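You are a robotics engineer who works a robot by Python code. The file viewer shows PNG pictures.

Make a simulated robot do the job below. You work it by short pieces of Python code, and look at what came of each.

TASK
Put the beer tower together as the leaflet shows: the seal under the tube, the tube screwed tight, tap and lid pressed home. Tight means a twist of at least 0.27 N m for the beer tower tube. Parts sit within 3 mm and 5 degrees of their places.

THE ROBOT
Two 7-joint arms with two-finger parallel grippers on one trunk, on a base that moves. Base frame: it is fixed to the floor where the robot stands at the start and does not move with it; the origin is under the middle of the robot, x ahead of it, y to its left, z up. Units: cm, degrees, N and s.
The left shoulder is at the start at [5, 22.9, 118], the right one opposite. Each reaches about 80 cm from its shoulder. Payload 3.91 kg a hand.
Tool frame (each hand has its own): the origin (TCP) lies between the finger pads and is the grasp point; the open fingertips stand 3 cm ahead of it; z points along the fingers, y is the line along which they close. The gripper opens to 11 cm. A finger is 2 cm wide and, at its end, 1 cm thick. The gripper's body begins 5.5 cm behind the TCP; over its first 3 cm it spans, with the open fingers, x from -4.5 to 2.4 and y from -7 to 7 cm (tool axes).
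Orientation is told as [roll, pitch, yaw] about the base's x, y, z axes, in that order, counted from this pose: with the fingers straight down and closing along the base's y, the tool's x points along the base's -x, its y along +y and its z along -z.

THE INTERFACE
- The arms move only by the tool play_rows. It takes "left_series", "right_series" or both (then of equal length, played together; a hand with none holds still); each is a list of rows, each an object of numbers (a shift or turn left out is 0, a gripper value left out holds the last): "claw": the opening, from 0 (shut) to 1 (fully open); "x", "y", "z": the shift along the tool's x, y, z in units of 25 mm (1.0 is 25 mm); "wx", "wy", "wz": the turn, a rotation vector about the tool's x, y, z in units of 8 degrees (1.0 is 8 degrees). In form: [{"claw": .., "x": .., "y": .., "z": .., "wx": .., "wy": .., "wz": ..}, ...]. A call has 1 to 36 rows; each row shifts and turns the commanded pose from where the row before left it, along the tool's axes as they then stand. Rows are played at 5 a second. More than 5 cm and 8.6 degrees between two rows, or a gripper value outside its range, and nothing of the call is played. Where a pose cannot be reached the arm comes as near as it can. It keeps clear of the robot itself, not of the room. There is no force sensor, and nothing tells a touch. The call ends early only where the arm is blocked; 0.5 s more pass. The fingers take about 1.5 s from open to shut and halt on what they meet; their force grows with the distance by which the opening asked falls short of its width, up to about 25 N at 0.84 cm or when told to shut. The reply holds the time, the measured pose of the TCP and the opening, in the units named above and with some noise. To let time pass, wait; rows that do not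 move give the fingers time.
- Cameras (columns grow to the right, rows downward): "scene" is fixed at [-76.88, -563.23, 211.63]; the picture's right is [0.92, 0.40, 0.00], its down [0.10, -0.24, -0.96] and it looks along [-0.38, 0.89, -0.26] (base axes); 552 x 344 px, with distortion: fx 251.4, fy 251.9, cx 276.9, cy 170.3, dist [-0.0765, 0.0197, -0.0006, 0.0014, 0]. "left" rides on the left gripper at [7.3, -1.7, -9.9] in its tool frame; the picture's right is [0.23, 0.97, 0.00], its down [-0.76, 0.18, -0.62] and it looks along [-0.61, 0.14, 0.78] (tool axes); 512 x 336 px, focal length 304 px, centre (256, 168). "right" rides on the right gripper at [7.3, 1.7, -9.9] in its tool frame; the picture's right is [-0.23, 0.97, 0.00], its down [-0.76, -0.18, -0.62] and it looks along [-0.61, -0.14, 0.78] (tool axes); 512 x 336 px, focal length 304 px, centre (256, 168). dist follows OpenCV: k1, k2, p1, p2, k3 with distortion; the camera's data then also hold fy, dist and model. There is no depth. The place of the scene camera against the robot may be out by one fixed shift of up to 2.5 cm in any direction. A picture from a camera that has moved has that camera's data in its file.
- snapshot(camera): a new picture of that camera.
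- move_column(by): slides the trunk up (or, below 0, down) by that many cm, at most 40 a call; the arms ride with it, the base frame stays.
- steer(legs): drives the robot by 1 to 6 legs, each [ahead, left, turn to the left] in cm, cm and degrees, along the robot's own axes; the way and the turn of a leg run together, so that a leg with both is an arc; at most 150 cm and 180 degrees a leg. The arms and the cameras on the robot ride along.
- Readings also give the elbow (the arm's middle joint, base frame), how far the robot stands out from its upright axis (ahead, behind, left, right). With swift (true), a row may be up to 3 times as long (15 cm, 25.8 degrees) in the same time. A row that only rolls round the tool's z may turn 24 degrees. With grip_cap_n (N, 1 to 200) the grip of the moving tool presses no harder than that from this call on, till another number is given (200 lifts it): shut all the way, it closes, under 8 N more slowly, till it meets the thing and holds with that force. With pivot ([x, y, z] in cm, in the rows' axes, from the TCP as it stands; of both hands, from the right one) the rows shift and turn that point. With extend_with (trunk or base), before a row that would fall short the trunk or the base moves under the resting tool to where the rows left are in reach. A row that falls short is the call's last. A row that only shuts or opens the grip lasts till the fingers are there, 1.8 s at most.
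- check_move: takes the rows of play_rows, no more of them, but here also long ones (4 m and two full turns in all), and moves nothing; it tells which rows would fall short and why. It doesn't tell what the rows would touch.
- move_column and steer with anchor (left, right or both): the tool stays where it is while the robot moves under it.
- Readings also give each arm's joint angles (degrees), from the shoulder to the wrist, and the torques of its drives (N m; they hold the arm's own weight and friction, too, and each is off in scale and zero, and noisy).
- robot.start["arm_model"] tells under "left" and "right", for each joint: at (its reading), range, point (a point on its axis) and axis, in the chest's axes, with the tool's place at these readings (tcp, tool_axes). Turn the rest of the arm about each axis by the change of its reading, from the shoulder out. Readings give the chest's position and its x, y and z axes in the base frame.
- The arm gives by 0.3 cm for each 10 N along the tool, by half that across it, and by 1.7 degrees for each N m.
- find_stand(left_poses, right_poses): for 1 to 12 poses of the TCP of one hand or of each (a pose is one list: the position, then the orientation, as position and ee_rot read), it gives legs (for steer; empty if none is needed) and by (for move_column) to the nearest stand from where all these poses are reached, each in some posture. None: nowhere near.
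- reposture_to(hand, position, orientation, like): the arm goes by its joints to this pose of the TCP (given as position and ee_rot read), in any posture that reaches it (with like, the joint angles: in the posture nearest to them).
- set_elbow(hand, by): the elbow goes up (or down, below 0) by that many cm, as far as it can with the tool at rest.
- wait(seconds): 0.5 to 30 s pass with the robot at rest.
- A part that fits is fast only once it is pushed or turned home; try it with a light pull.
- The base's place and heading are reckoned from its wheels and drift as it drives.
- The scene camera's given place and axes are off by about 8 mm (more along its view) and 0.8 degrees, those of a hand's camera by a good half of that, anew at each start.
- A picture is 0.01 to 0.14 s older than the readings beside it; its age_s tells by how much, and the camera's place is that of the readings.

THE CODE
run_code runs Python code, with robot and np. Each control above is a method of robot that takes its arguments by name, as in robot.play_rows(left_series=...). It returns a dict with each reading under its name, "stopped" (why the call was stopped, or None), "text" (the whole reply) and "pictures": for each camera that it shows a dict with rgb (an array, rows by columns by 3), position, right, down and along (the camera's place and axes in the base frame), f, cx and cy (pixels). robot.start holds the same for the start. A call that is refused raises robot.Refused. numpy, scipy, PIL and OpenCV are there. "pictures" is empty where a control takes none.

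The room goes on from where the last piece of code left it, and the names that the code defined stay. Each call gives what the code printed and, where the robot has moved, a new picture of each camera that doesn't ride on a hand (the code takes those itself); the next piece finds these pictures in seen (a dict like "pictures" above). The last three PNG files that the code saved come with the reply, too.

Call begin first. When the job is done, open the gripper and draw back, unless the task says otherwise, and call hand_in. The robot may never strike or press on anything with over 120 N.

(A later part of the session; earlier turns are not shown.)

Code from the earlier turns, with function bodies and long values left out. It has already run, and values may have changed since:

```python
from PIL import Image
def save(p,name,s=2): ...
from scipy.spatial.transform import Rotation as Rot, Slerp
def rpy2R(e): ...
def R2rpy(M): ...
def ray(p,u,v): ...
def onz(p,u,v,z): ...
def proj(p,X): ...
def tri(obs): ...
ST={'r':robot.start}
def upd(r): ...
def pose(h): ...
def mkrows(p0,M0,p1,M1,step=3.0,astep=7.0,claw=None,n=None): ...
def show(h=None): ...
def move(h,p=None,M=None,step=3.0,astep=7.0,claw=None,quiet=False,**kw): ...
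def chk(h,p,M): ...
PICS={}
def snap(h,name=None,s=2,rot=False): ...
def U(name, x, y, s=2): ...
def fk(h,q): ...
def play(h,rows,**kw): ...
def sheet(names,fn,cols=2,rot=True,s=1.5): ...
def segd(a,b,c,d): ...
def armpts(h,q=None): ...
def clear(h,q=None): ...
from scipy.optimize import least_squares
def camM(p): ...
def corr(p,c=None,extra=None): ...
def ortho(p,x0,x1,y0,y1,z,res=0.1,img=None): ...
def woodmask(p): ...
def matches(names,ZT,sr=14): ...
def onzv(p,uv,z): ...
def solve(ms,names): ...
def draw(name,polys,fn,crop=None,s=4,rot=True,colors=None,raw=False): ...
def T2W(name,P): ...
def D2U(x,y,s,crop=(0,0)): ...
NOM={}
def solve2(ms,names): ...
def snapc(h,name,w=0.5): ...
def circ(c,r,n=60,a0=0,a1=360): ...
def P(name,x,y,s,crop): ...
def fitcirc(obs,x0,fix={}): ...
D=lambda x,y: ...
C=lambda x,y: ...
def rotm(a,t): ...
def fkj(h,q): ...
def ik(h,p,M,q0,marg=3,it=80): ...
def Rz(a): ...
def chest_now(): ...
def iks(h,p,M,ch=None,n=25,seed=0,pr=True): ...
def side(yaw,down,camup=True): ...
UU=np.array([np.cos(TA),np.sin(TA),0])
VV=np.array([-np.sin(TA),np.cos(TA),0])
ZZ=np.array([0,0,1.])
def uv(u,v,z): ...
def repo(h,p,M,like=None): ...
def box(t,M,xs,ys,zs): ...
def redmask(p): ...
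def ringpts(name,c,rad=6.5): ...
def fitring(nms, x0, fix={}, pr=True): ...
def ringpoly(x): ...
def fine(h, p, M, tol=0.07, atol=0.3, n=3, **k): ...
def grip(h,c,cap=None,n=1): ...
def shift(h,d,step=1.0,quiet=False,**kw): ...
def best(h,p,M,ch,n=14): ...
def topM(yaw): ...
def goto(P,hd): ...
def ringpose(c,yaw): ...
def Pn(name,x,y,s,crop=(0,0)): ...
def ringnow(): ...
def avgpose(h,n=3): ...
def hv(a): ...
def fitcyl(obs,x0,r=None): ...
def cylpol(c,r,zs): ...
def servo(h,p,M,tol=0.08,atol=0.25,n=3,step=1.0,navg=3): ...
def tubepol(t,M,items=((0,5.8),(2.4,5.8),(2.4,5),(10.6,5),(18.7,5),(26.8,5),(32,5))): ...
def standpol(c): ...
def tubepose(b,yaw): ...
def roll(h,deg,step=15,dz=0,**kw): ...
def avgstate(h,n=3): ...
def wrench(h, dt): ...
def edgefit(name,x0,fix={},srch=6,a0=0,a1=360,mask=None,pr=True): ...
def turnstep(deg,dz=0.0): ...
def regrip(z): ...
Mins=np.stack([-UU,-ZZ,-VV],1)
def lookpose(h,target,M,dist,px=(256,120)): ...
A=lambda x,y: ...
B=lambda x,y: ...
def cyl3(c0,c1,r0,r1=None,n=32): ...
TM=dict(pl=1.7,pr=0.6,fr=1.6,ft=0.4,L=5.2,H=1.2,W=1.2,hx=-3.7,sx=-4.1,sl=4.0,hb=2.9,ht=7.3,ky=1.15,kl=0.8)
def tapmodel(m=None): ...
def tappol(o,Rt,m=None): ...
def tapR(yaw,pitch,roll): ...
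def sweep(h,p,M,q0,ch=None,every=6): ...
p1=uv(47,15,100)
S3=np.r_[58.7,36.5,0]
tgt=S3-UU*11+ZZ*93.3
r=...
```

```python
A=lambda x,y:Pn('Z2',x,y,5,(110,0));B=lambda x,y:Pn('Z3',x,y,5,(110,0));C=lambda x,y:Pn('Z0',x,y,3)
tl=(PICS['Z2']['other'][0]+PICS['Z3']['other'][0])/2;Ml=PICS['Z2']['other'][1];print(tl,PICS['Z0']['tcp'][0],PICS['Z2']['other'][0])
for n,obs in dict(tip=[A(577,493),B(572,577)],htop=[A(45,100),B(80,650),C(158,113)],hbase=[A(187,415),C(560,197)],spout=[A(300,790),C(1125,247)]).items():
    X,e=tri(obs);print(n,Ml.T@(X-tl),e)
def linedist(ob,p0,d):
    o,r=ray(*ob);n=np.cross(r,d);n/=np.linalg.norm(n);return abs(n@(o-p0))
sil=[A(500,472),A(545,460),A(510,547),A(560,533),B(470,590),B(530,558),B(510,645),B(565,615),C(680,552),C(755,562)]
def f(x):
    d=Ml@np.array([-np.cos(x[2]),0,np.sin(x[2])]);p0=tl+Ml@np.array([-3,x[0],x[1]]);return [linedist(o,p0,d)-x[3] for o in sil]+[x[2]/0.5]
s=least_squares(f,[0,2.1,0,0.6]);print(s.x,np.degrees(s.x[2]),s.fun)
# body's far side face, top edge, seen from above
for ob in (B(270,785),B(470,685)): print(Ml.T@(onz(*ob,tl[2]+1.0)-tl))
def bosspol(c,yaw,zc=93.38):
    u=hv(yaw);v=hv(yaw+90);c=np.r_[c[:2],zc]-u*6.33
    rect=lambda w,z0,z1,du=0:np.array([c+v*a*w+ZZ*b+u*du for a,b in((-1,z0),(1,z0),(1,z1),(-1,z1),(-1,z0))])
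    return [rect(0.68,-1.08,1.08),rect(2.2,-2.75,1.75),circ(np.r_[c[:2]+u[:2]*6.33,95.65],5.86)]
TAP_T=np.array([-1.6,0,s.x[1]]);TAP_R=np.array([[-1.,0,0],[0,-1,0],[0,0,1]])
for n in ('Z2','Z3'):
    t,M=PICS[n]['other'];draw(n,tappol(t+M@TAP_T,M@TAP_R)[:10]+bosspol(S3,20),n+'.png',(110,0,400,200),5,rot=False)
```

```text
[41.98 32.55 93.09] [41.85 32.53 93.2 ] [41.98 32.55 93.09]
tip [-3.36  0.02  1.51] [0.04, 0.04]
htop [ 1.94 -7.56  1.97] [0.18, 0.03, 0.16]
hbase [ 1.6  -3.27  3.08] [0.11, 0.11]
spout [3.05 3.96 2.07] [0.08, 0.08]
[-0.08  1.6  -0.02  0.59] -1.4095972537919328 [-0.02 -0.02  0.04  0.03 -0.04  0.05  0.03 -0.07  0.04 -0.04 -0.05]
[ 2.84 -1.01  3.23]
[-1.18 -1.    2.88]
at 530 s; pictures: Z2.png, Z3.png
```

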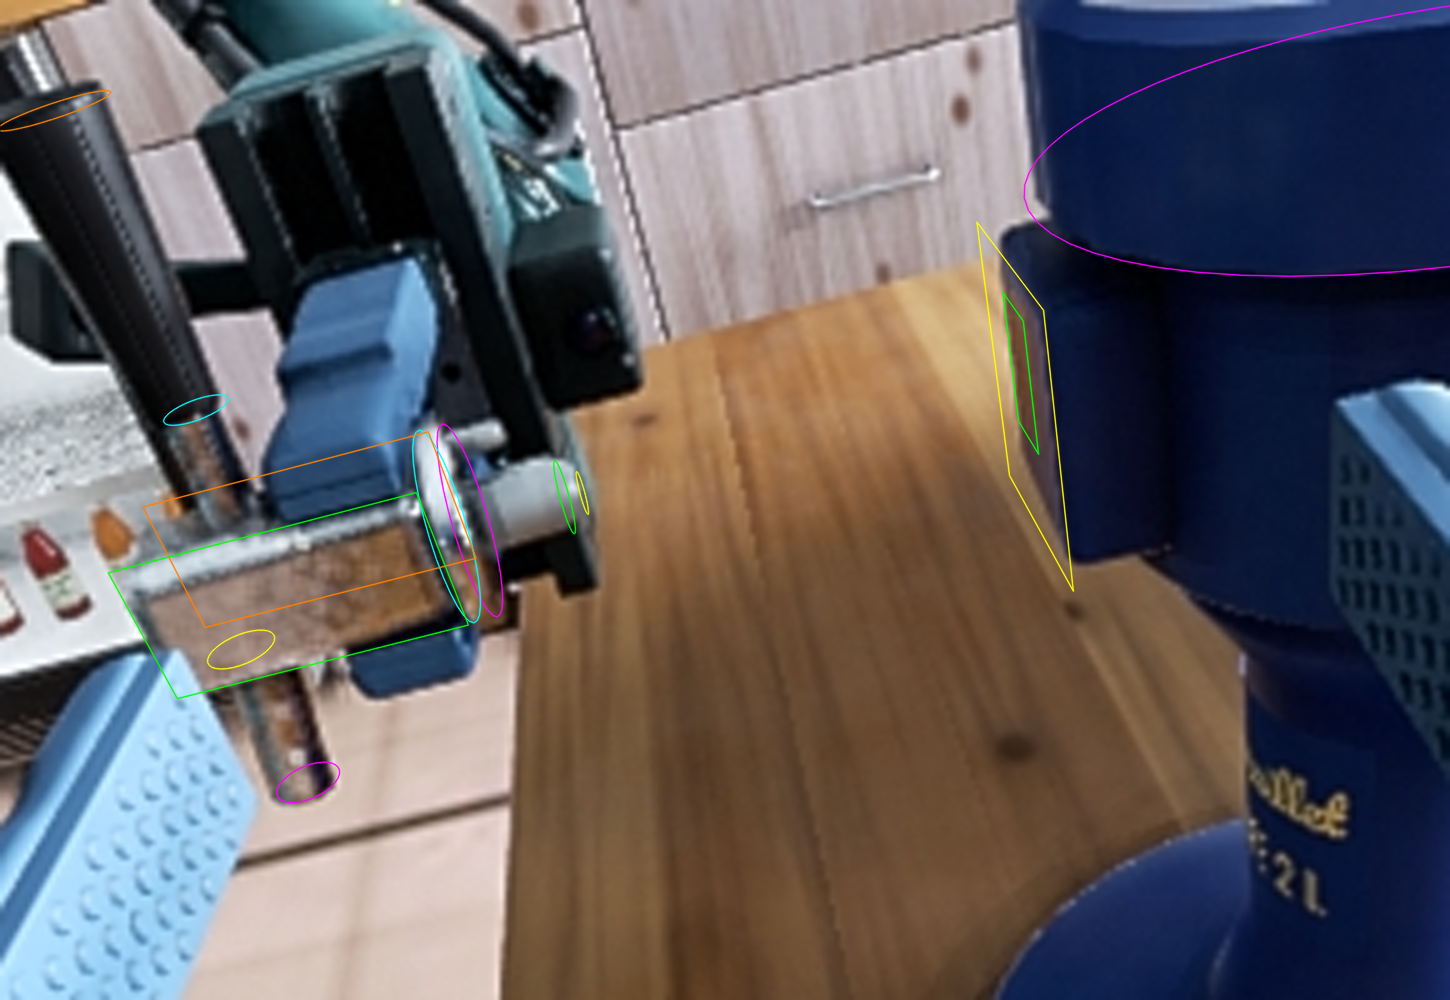

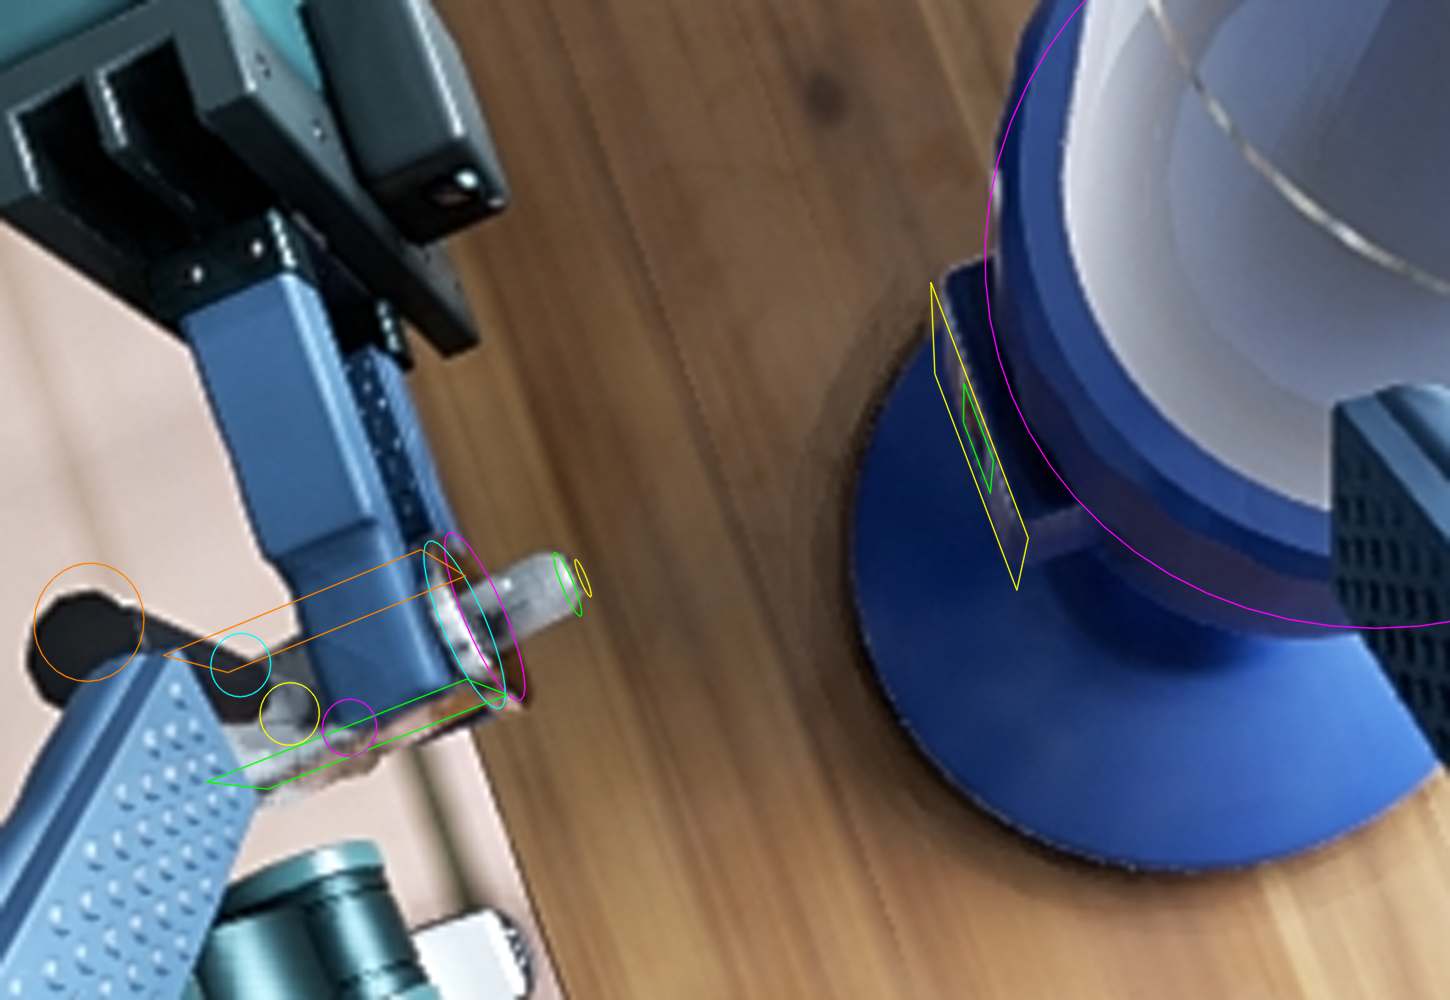

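```python
th=np.radians(5);TAP_R=np.stack([[-np.cos(th),0,-np.sin(th)],[0,-1,0],[-np.sin(th),0,np.cos(th)]],1);print(np.linalg.det(TAP_R))
TAP_T=np.array([-1.5,-0.03,1.71]);TM.update(pl=1.87)
move('right',S3-hv(90)*17+ZZ*107,side(85,25),step=2)
p=S3-hv(58)*14+ZZ*105;M=side(58,15)
r=chk('right',p,M)
if 'every row' in r['text']:
    move('right',p,M,step=1.5,astep=4);print(clear('right'));snapc('right','Z4');PICS['Z4']['other']=avgpose('left',2)
    t,M=PICS['Z4']['other'];draw('Z4',tappol(t+M@TAP_T,M@TAP_R)[:10]+bosspol(S3,20),'a.png',(40,40,340,240),5,rot=False)
    t,M=PICS['Z3']['other'];draw('Z3',tappol(t+M@TAP_T,M@TAP_R)[:10],'b.png',(110,90,250,180),6,rot=False)
```

```text
1.0
right [58.86, 19.59, 107.01] [0.5, 65.1, -94.2] w 11.0 q [107.7, 42.1, -121.9, 114.6, -141.4, 3.1, 56.5] elb [54.66, -25.03, 126.64]
right hand would fall short: row 3 (row 3: joint 5 at its end (1 is at the shoulder); short by 2.2 cm and 7.0 degrees; another posture of the arm reaches the last pose; with extend_with the robot looks for a place from which the rows are in reach)
at 531 s; pictures: scene
```

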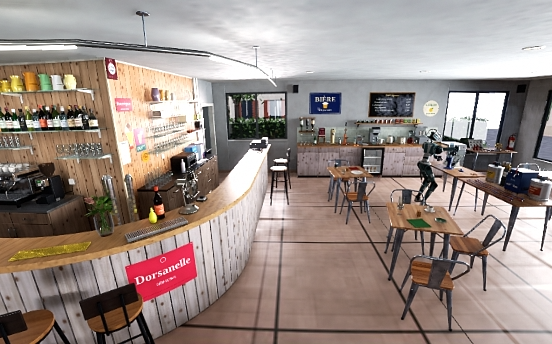

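```python
for p,M in [(S3-hv(88)*18+ZZ*99,side(88,0)),(S3-hv(75)*17+ZZ*101,side(68,0)),(S3-hv(60)*14+ZZ*104.5,side(58,12))]:
    r=chk('right',p,M)
    if 'every row' not in r['text']: break
    move('right',p,M,step=1.5,astep=4);print(clear('right'))
snapc('right','Z4');PICS['Z4']['other']=avgpose('left',2)
t,M=PICS['Z4']['other'];draw('Z4',tappol(t+M@TAP_T,M@TAP_R)[:10]+bosspol(S3,20),'a.png',(40,40,340,240),5,rot=False)
t,M=PICS['Z3']['other'];draw('Z3',tappol(t+M@TAP_T,M@TAP_R)[:10],'b.png',(110,90,250,180),6,rot=False);
```

```text
every row is in reach
right [57.98, 18.47, 98.86] [110.6, 89.9, 18.3] w 11.0 q [55.9, 47.3, -87.3, 104.0, -144.6, -17.4, 25.0] elb [50.72, -28.52, 107.74]
{'tower': [np.float64(55.3), np.float64(31.6), np.float64(12.6)]}
every row is in reach
right [54.2, 20.05, 101.08] [21.2, 89.7, -91.1] w 11.0 q [8.9, 24.7, -37.8, 121.3, -153.0, 21.0, -0.3] elb [35.23, -23.58, 92.48]
{'tower': [np.float64(55.4), np.float64(30.5), np.float64(11.6)]}
right hand would fall short: row 2 (row 2: the arm would meet the robot's body; short by 2.2 cm and 5.0 degrees; another posture of the arm reaches the last pose; with extend_with the robot looks for a place from which the rows are in reach)
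at 536 s; pictures: scene, a.png, b.png
```

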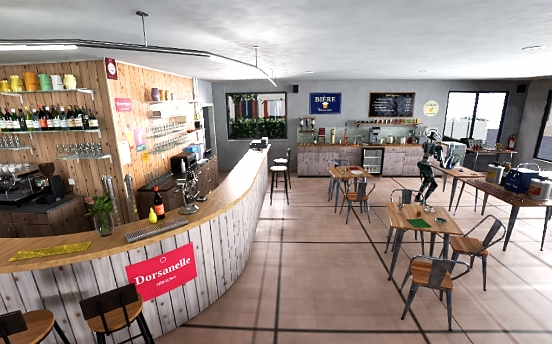

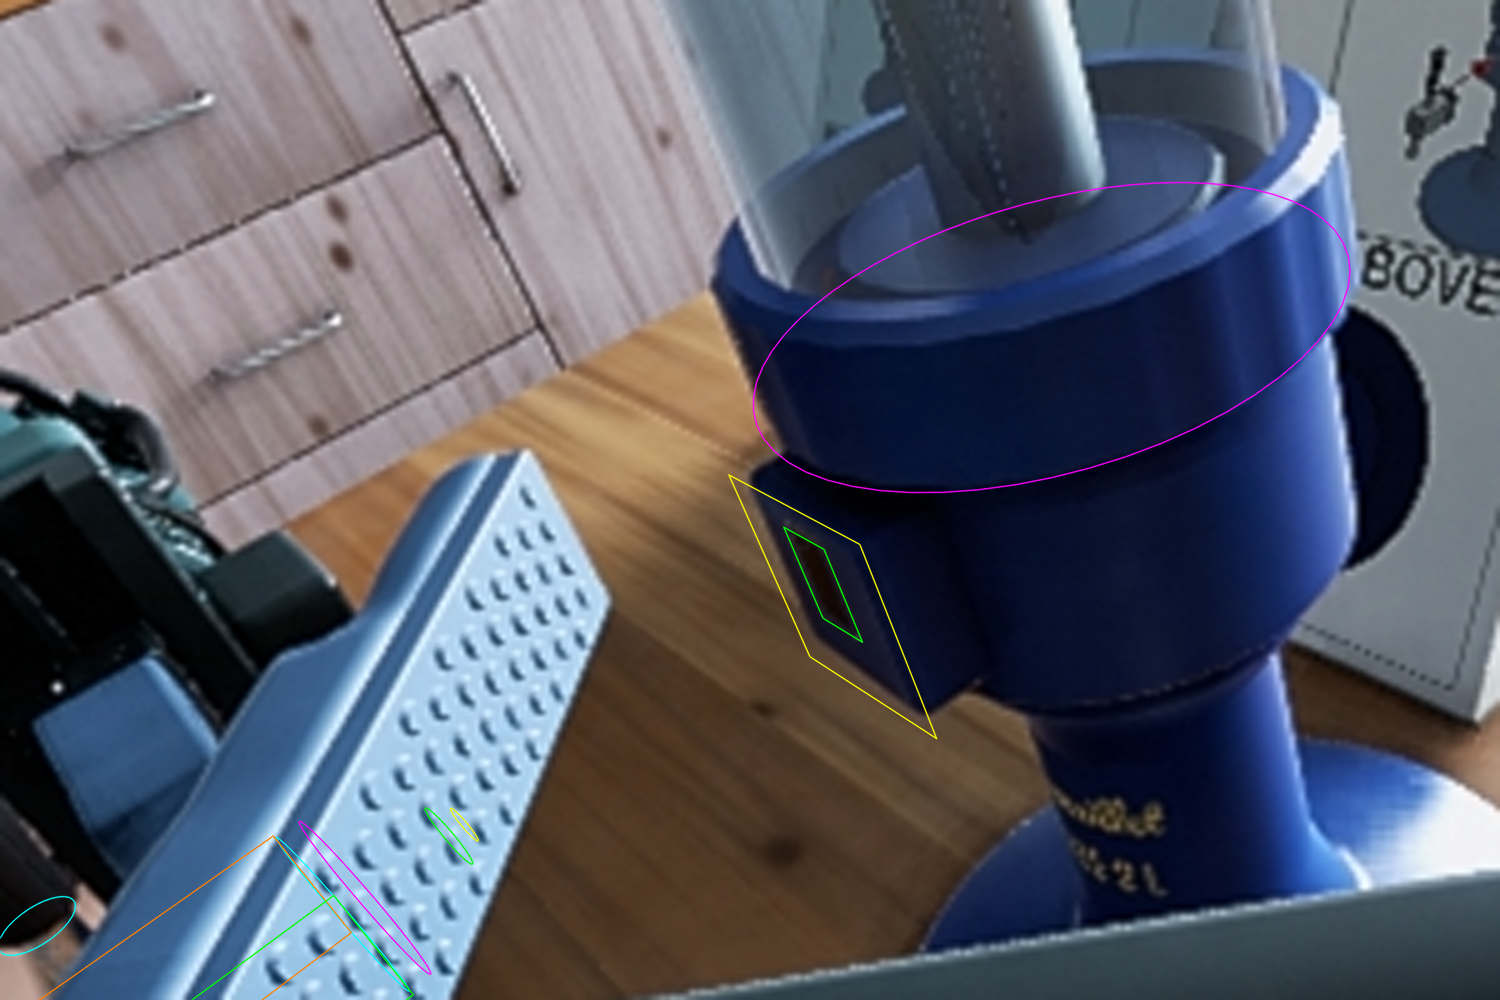

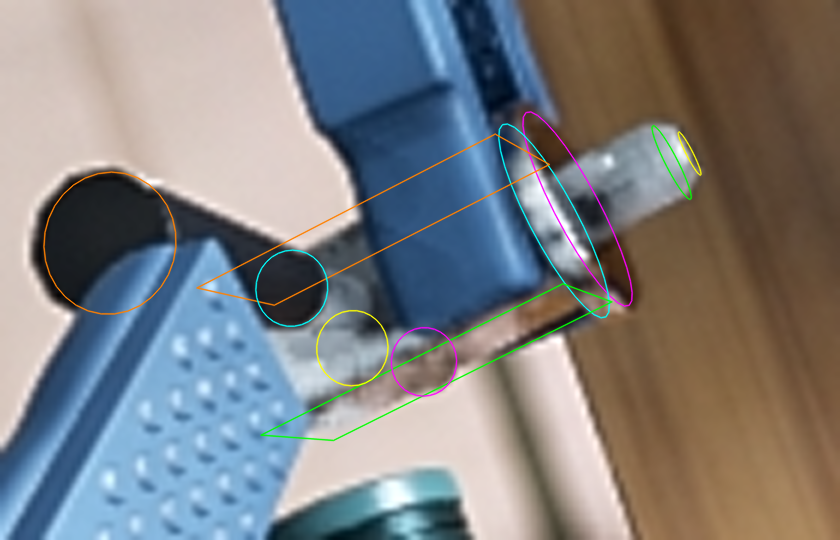

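```python
SY=20.0
def tappose(gap,dv=0,z=93.0,yaw=None):
    yaw=SY if yaw is None else yaw
    u=hv(yaw);Rw=np.stack([u,ZZ,np.cross(u,ZZ)],1);M=Rw@TAP_R.T
    o=S3-hv(SY)*6.33-u*gap+hv(SY+90)*dv+ZZ*z
    return o-M@TAP_T,M
S3=np.r_[58.74,36.48,0]
p,M=tappose(2.7);move('left',p,M,step=1,astep=2);servo('left',p,M,n=2)
snapc('left','A0',0);snapc('right','A1',0);PICS['A1']['other']=avgpose('left',3)
t,M=PICS['A1']['other'];draw('A1',tappol(t+M@TAP_T,M@TAP_R)[:4]+bosspol(S3,SY)[:1],'a.png',(140,120,250,210),10,rot=False)
t,M=PICS['A0']['tcp'];draw('A0',tappol(t+M@TAP_T,M@TAP_R)[:4]+bosspol(S3,SY)[:1],'b.png',(190,150,300,240),10,rot=False);
```

```text
left [48.22, 34.55, 92.84] [-90.2, 0.3, 15.2] w 2.34 q [74.6, 49.0, -121.0, 78.9, 18.0, 69.3, 132.7] elb [22.17, 56.31, 113.68]
left err [ 0.06  0.04 -0.01] [-0.15  0.17  0.1 ] q [74.6, 48.9, -120.9, 78.6, 18.0, 69.4, 132.9]
at 546 s; pictures: scene, a.png, b.png
```

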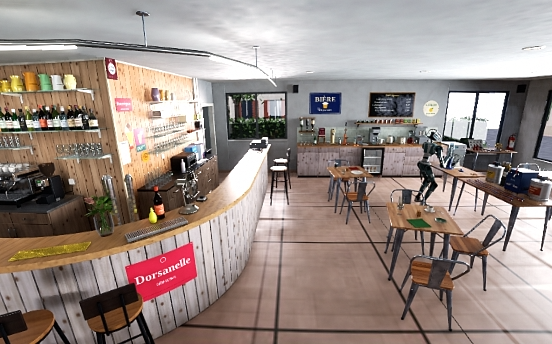

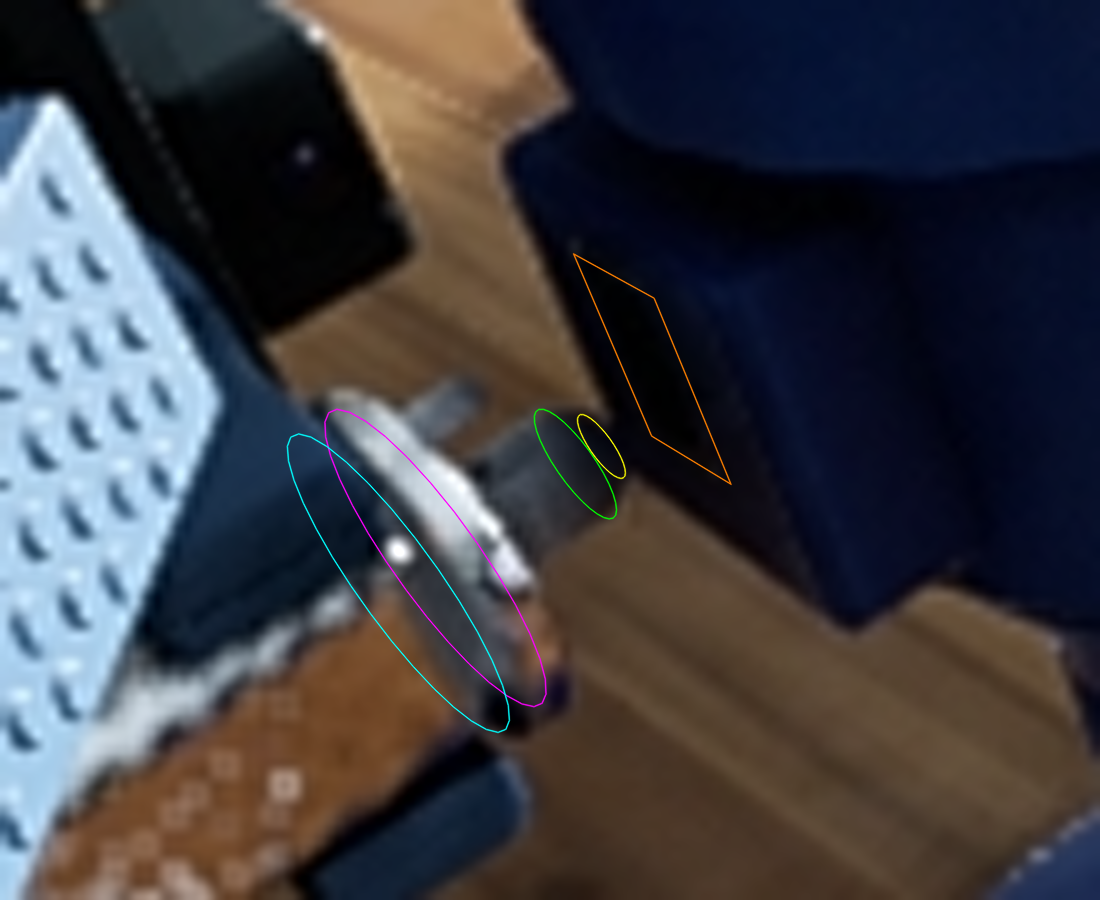

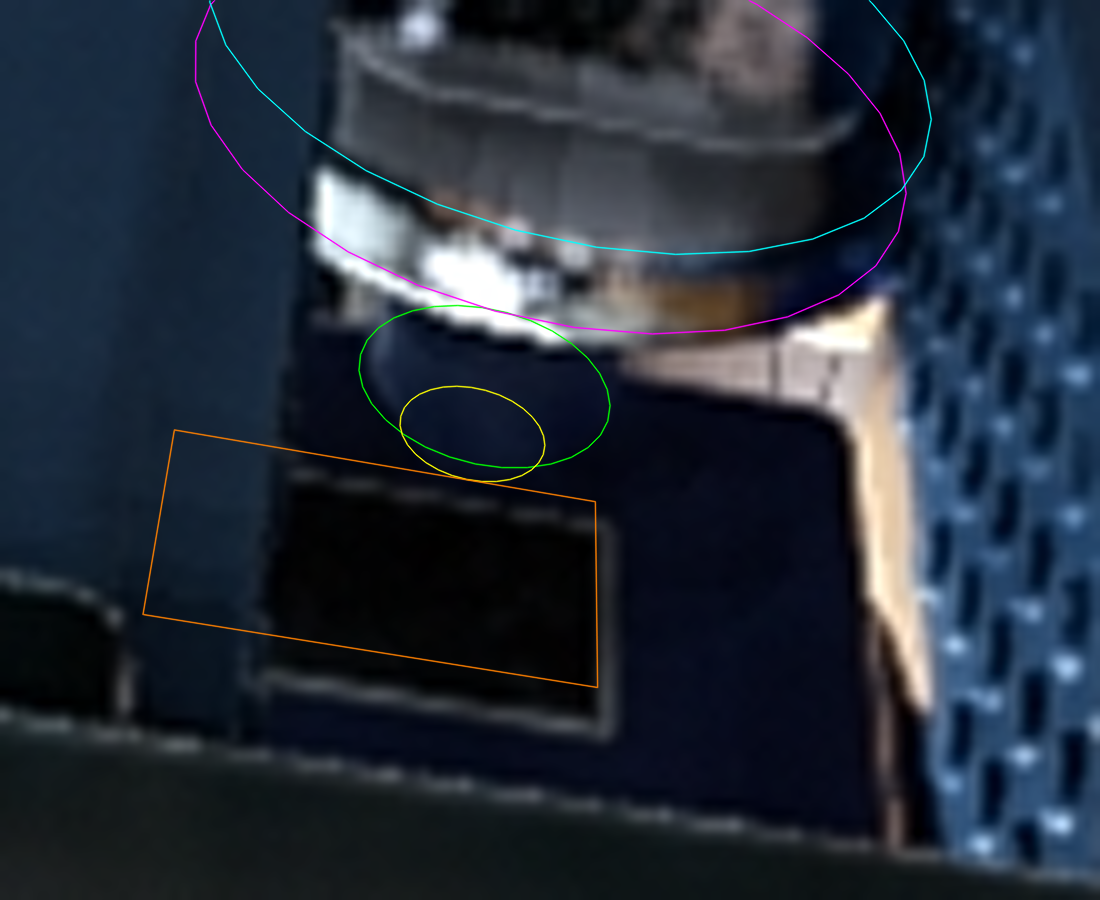

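```python
def bright(name,g=0.45):
    q=dict(PICS[name]);q['rgb']=(255*(q['rgb']/255.)**g).astype(np.uint8);PICS[name+'b']=q;return name+'b'
a=draw(bright('A1'),[],None,(165,135,225,195),14,rot=False);b=draw(bright('A0'),[],None,(205,170,265,230),14,rot=False)
Image.fromarray(np.hstack([a,b])).save('a.png')
draw(bright('Z4'),[],'b.png',(180,125,240,185),14,rot=False);
```

```text
at 546 s; pictures: a.png, b.png
```

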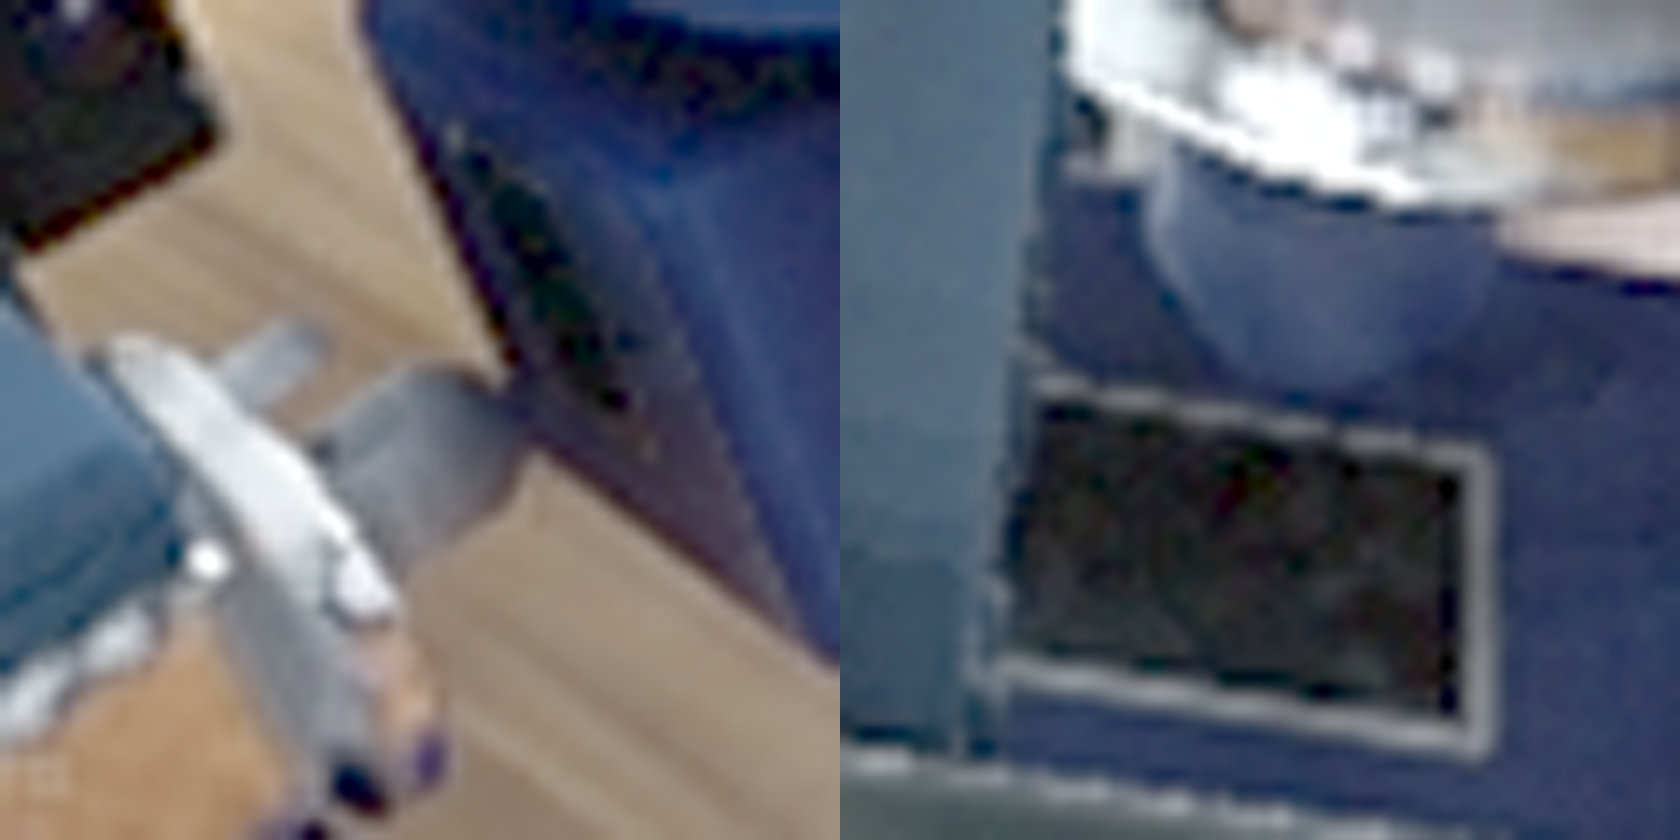

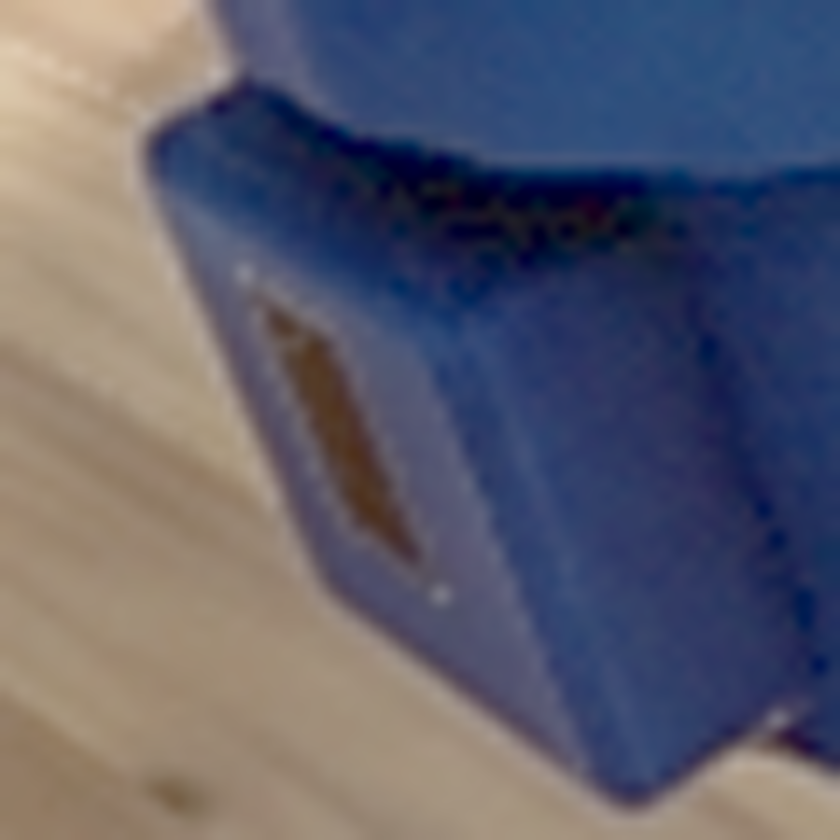

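```python
A=lambda x,y:Pn('A1',x,y,14,(165,135));B=lambda x,y:Pn('A0',x-840,y,14,(205,170));C=lambda x,y:Pn('Z4',x,y,14,(180,125))
def UV(X): d=X-S3;return np.array([d@UU,d@VV,X[2]])
X,e=tri([A(652,452),B(1483,452)]);print('bottom -v',UV(X),e)
X2,e=tri([C(440,593),B(1483,452)]);print('bottom -v',UV(X2),e)
def onu(ob,u):
    o,d=ray(*ob);return o+d*(u-(o-S3)@UU)/(d@UU)
u0=UV(X)[0]
for n,ob in dict(A_top_pv=A(455,130),A_bot_mv=A(652,452),B_bot_mv=B(1483,452),B_bot_pv=B(1478,742),B_edge_mv=B(1040,382),B_edge_pv=B(1005,667),C1=C(245,270),C2=C(440,593)).items(): print(n,UV(onu(ob,u0)))
sil=[A(310,440),A(395,378),A(425,560),A(485,520),B(1152,165),B(1143,225),B(1500,235),B(1493,275)]
def f(x): return [linedist(o,S3+VV*x[0]+ZZ*x[1],UU)-x[2] for o in sil]
s=least_squares(f,[0,93,0.6]);print('plug v,z,r',s.x,s.fun)
print('tip',tri([A(510,420),B(1305,345)]),UV(tri([A(510,420),B(1305,345)])[0]))
t,M=PICS['A1']['other'];print('model tip',UV(t+M@(TAP_T+TAP_R@[1.87,0,0])))
t,M=PICS['A0']['tcp'];print('model tip',UV(t+M@(TAP_T+TAP_R@[1.87,0,0])))
```

```text
bottom -v [-6.35 -0.45 92.28] [0.05, 0.05]
bottom -v [-6.36 -0.45 92.28] [0.05, 0.05]
A_top_pv [-6.35  0.48 94.67]
A_bot_mv [-6.35 -0.51 92.37]
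B_bot_mv [-6.35 -0.5  92.23]
B_bot_pv [-6.35  0.98 92.27]
B_edge_mv [-6.35 -0.47 93.85]
B_edge_pv [-6.35  0.98 93.85]
C1 [-6.35  0.45 94.67]
C2 [-6.35 -0.5  92.36]
plug v,z,r [-0.1  93.07  0.56] [-0.04 -0.02 -0.03 -0.02  0.04  0.02  0.02  0.03]
tip (array([52.19, 33.96, 93.  ]), [0.03, 0.03]) [-7.02 -0.13 93.  ]
model tip [-7.08  0.03 92.98]
model tip [-7.15 -0.03 93.09]
at 546 s; pictures: none, as the robot has not moved
```

```python
t0,M0=PICS['A1']['other']
p=t0+VV*0.26-ZZ*0.03+UU*0.55
servo('left',p,M0,n=2,tol=0.06)
snapc('left','A2',0);snapc('right','A3',0)
a=draw(bright('A3'),[],None,(165,135,225,195),14,rot=False);b=draw(bright('A2'),[],None,(205,165,265,225),14,rot=False)
Image.fromarray(np.hstack([a,b])).save('a.png')
```

```text
left err [ 0.01 -0.02 -0.07] [0. 0. 0.] q [74.5, 48.4, -120.7, 77.0, 18.0, 70.4, 133.4]
at 551 s; pictures: scene, a.png
```

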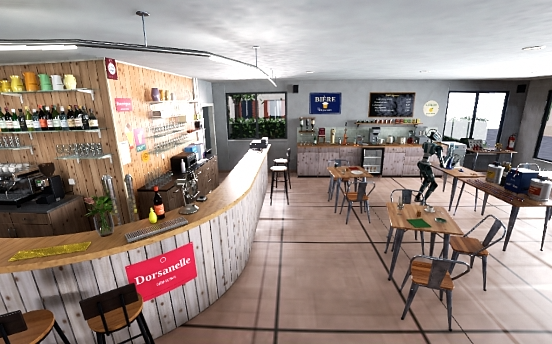

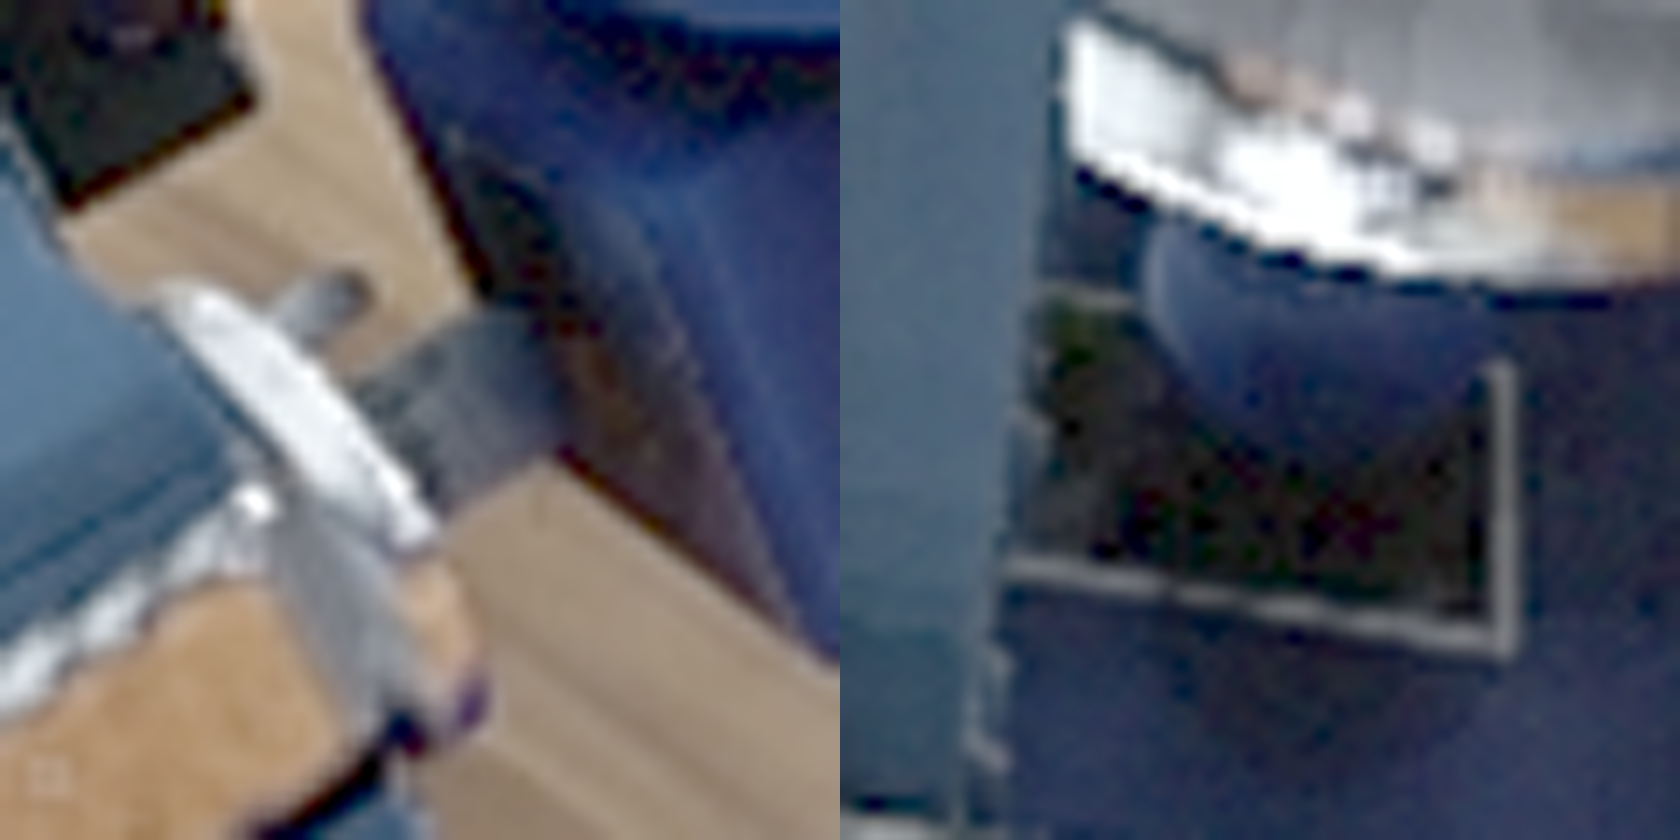

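```python
shift('left',[0,0,0.06],quiet=True)
tI,MI,tq0=avgstate('left',4);print(UV(tI+MI@TAP_T))
def toU(w): return np.r_[w[:3]@UU,w[:3]@VV,w[2],w[3:]@UU,w[3:]@VV,w[5]]
def feed(d,n=2):
    shift('left',UU*d,0.1,quiet=True);t,M,tq=avgstate('left',n);w=toU(wrench('left',tq-tq0));print(UV(t+M@TAP_T),'W',w,ST['r']['left_grip_width']);return w
for i in range(14):
    w=feed(0.15)
    if w[0]>3.5 or np.abs(w[1:3]).max()>5: break
snapc('left','A4',0);snapc('right','A5',0)
a=draw(bright('A5'),[],None,(150,120,240,210),9,rot=False);b=draw(bright('A4'),[],None,(190,140,280,230),9,rot=False)
Image.fromarray(np.hstack([a,b])).save('a.png')
```

```text
[-8.39  0.26 92.89]
[-8.31  0.3  92.9 ] W [-0.42  0.2   0.48  0.07 -0.02  0.09] 2.34
[-8.16  0.39 92.95] W [ 0.06  0.24 -0.01  0.    0.01 -0.01] 2.34
[-8.04  0.34 92.94] W [ 0.18  0.08  0.13  0.03 -0.01 -0.03] 2.34
[-8.    0.44 92.88] W [ 0.07 -0.06  0.46  0.08  0.   -0.01] 2.34
[-7.78  0.35 92.98] W [ 0.78 -0.26 -0.48 -0.1   0.01 -0.13] 2.34
[-7.66  0.38 92.87] W [ 0.32  0.07  0.06  0.02  0.01 -0.05] 2.34
[-7.47  0.27 92.95] W [0.06 0.82 0.42 0.09 0.   0.05] 2.34
[-7.38  0.32 92.95] W [ 0.15  0.91  0.48  0.07 -0.02  0.02] 2.34
[-7.15  0.4  93.02] W [ 0.74  0.64  0.2   0.03  0.02 -0.11] 2.34
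[-7.18  0.32 92.95] W [ 1.6   0.56  0.5  -0.01  0.   -0.12] 2.34
[-7.17  0.33 92.94] W [ 6.46  1.91  0.76 -0.27  0.01 -0.36] 2.34
at 572 s; pictures: scene, a.png
```

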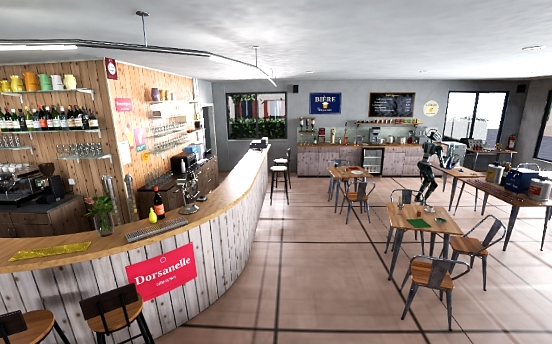

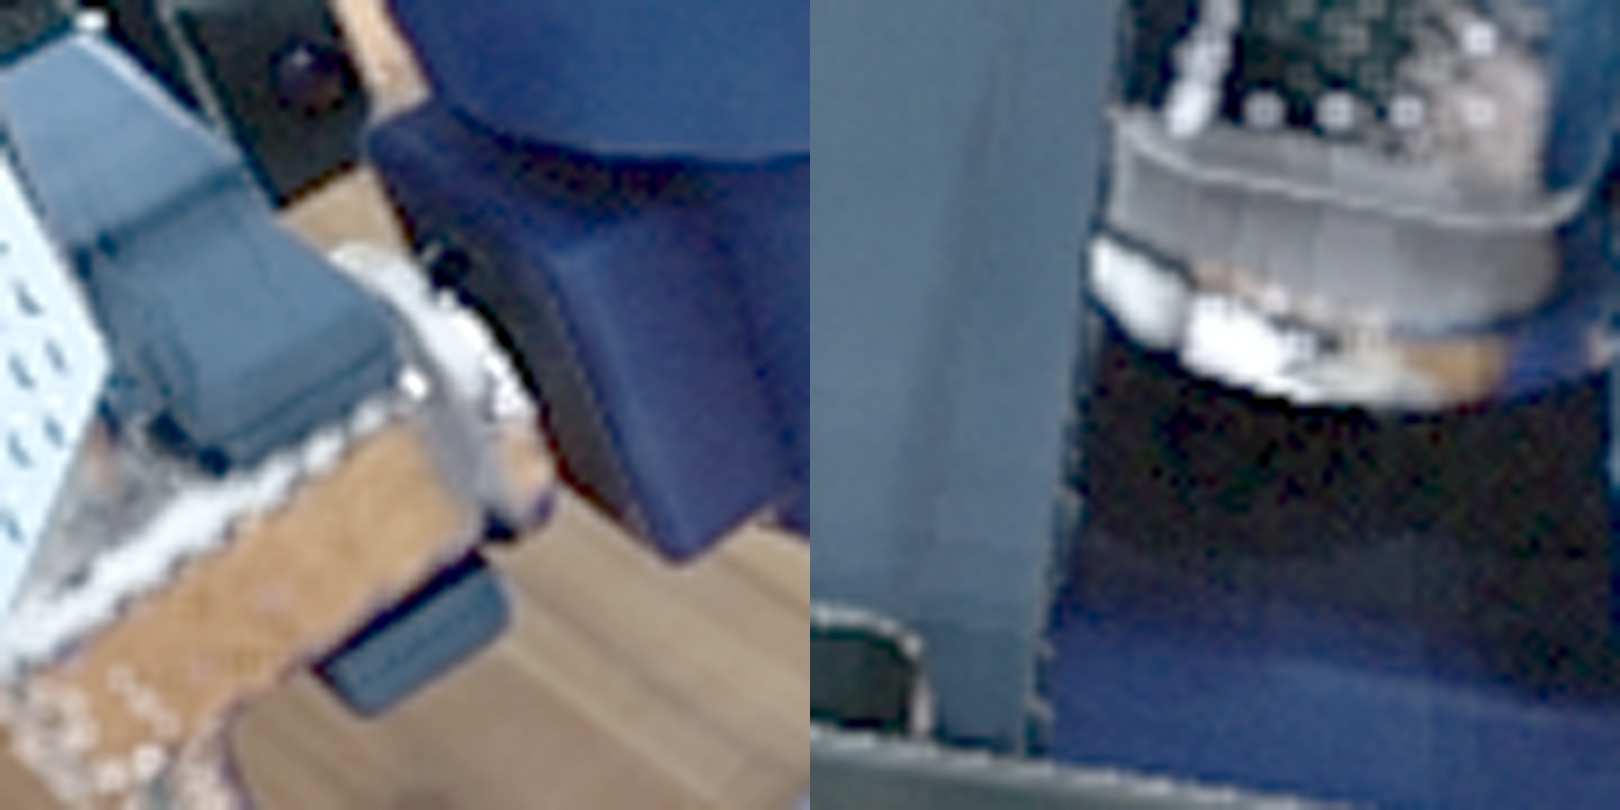

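```python
shift('left',-UU*0.1,quiet=True)
M=side(100,0);cam=S3-UU*6.7-VV*22+ZZ*101.5
p=cam-M@corr(NOM['right'])['position'];print(UV(p))
r=chk('right',p,M)
if 'every row' in r['text']:
    move('right',p,M,step=1.2,astep=4);print(clear('right'))
    snapc('right','A6');PICS['A6']['other']=avgpose('left',2);t,M=PICS['A6']['other']
    u_,v_=proj(corr(PICS['A6']),t+M@TAP_T).astype(int)
    a=draw(bright('A6',0.6),[],None,(u_-45,v_-45,u_+45,v_+45),9,rot=False)
    b=draw('A6b',tappol(t+M@TAP_T,M@TAP_R)[2:4]+tappol(t+M@TAP_T,M@TAP_R)[10:]+bosspol(S3+UU*0.06+VV*0.2,SY)[:1],None,(u_-45,v_-45,u_+45,v_+45),9,rot=False)
    Image.fromarray(np.hstack([a,b])).save('a.png')
```

```text
[ -6.49 -11.95  94.24]
every row is in reach
right [56.53, 23.05, 94.19] [-6.0, 90.0, -85.7] w 11.0 q [70.2, 32.4, -111.3, 86.6, -139.1, -36.0, 26.5] elb [54.49, -20.22, 110.56]
{'tower': [np.float64(51.0), np.float64(26.5), np.float64(8.0)]}
at 577 s; pictures: scene, a.png
```

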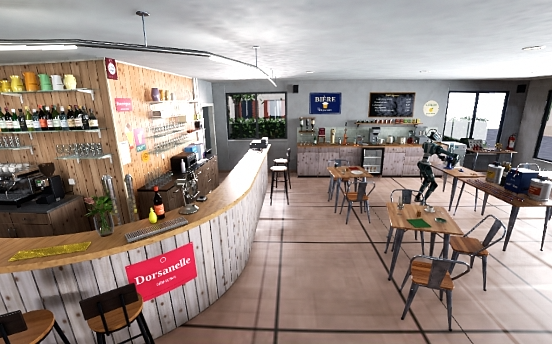

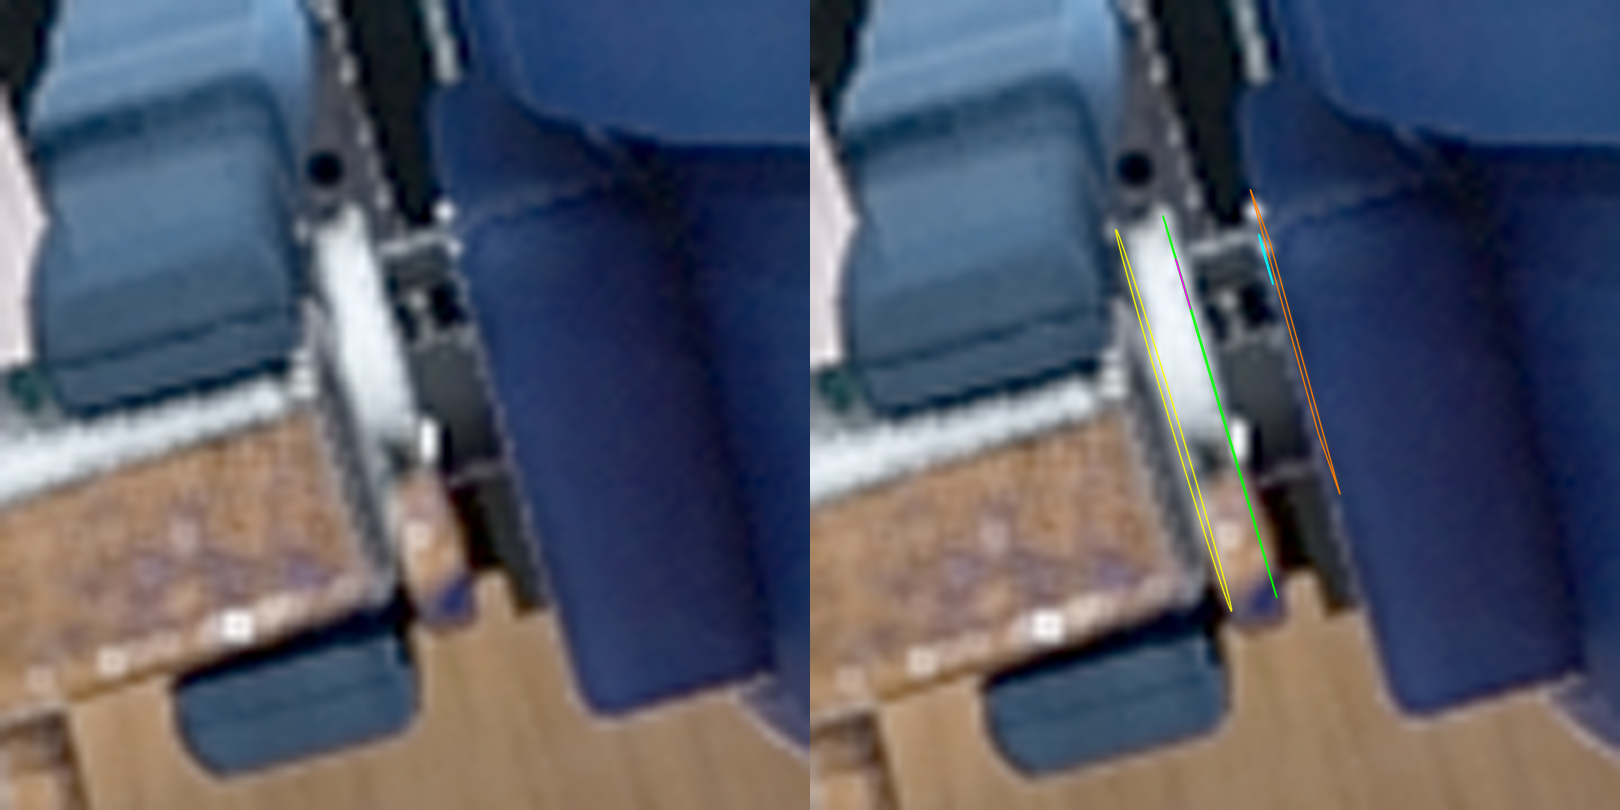

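```python
YH=100;Mh=side(YH,0)
move('right',S3-hv(YH)*11+ZZ*103,Mh,step=1.2)
servo('right',S3-hv(YH)*8+ZZ*103,Mh,n=1)
snapc('right','B0')
draw('B0',cylpol(S3,4.97,(106,102,98.7))+cylpol(S3,5.86,(98.5,)),'a.png',s=3,rot=False);
```

```text
right [60.63, 25.49, 103.16] [-44.8, 90.0, -125.0] w 11.0 q [83.4, 31.3, -112.3, 86.9, -137.7, -33.4, 37.8] elb [56.12, -19.05, 116.35]
right err [ 0.09  0.15 -0.21] [-0.04  0.05 -0.2 ] q [82.1, 26.1, -110.8, 83.1, -136.4, -31.8, 37.2]
at 584 s; pictures: scene, a.png
```

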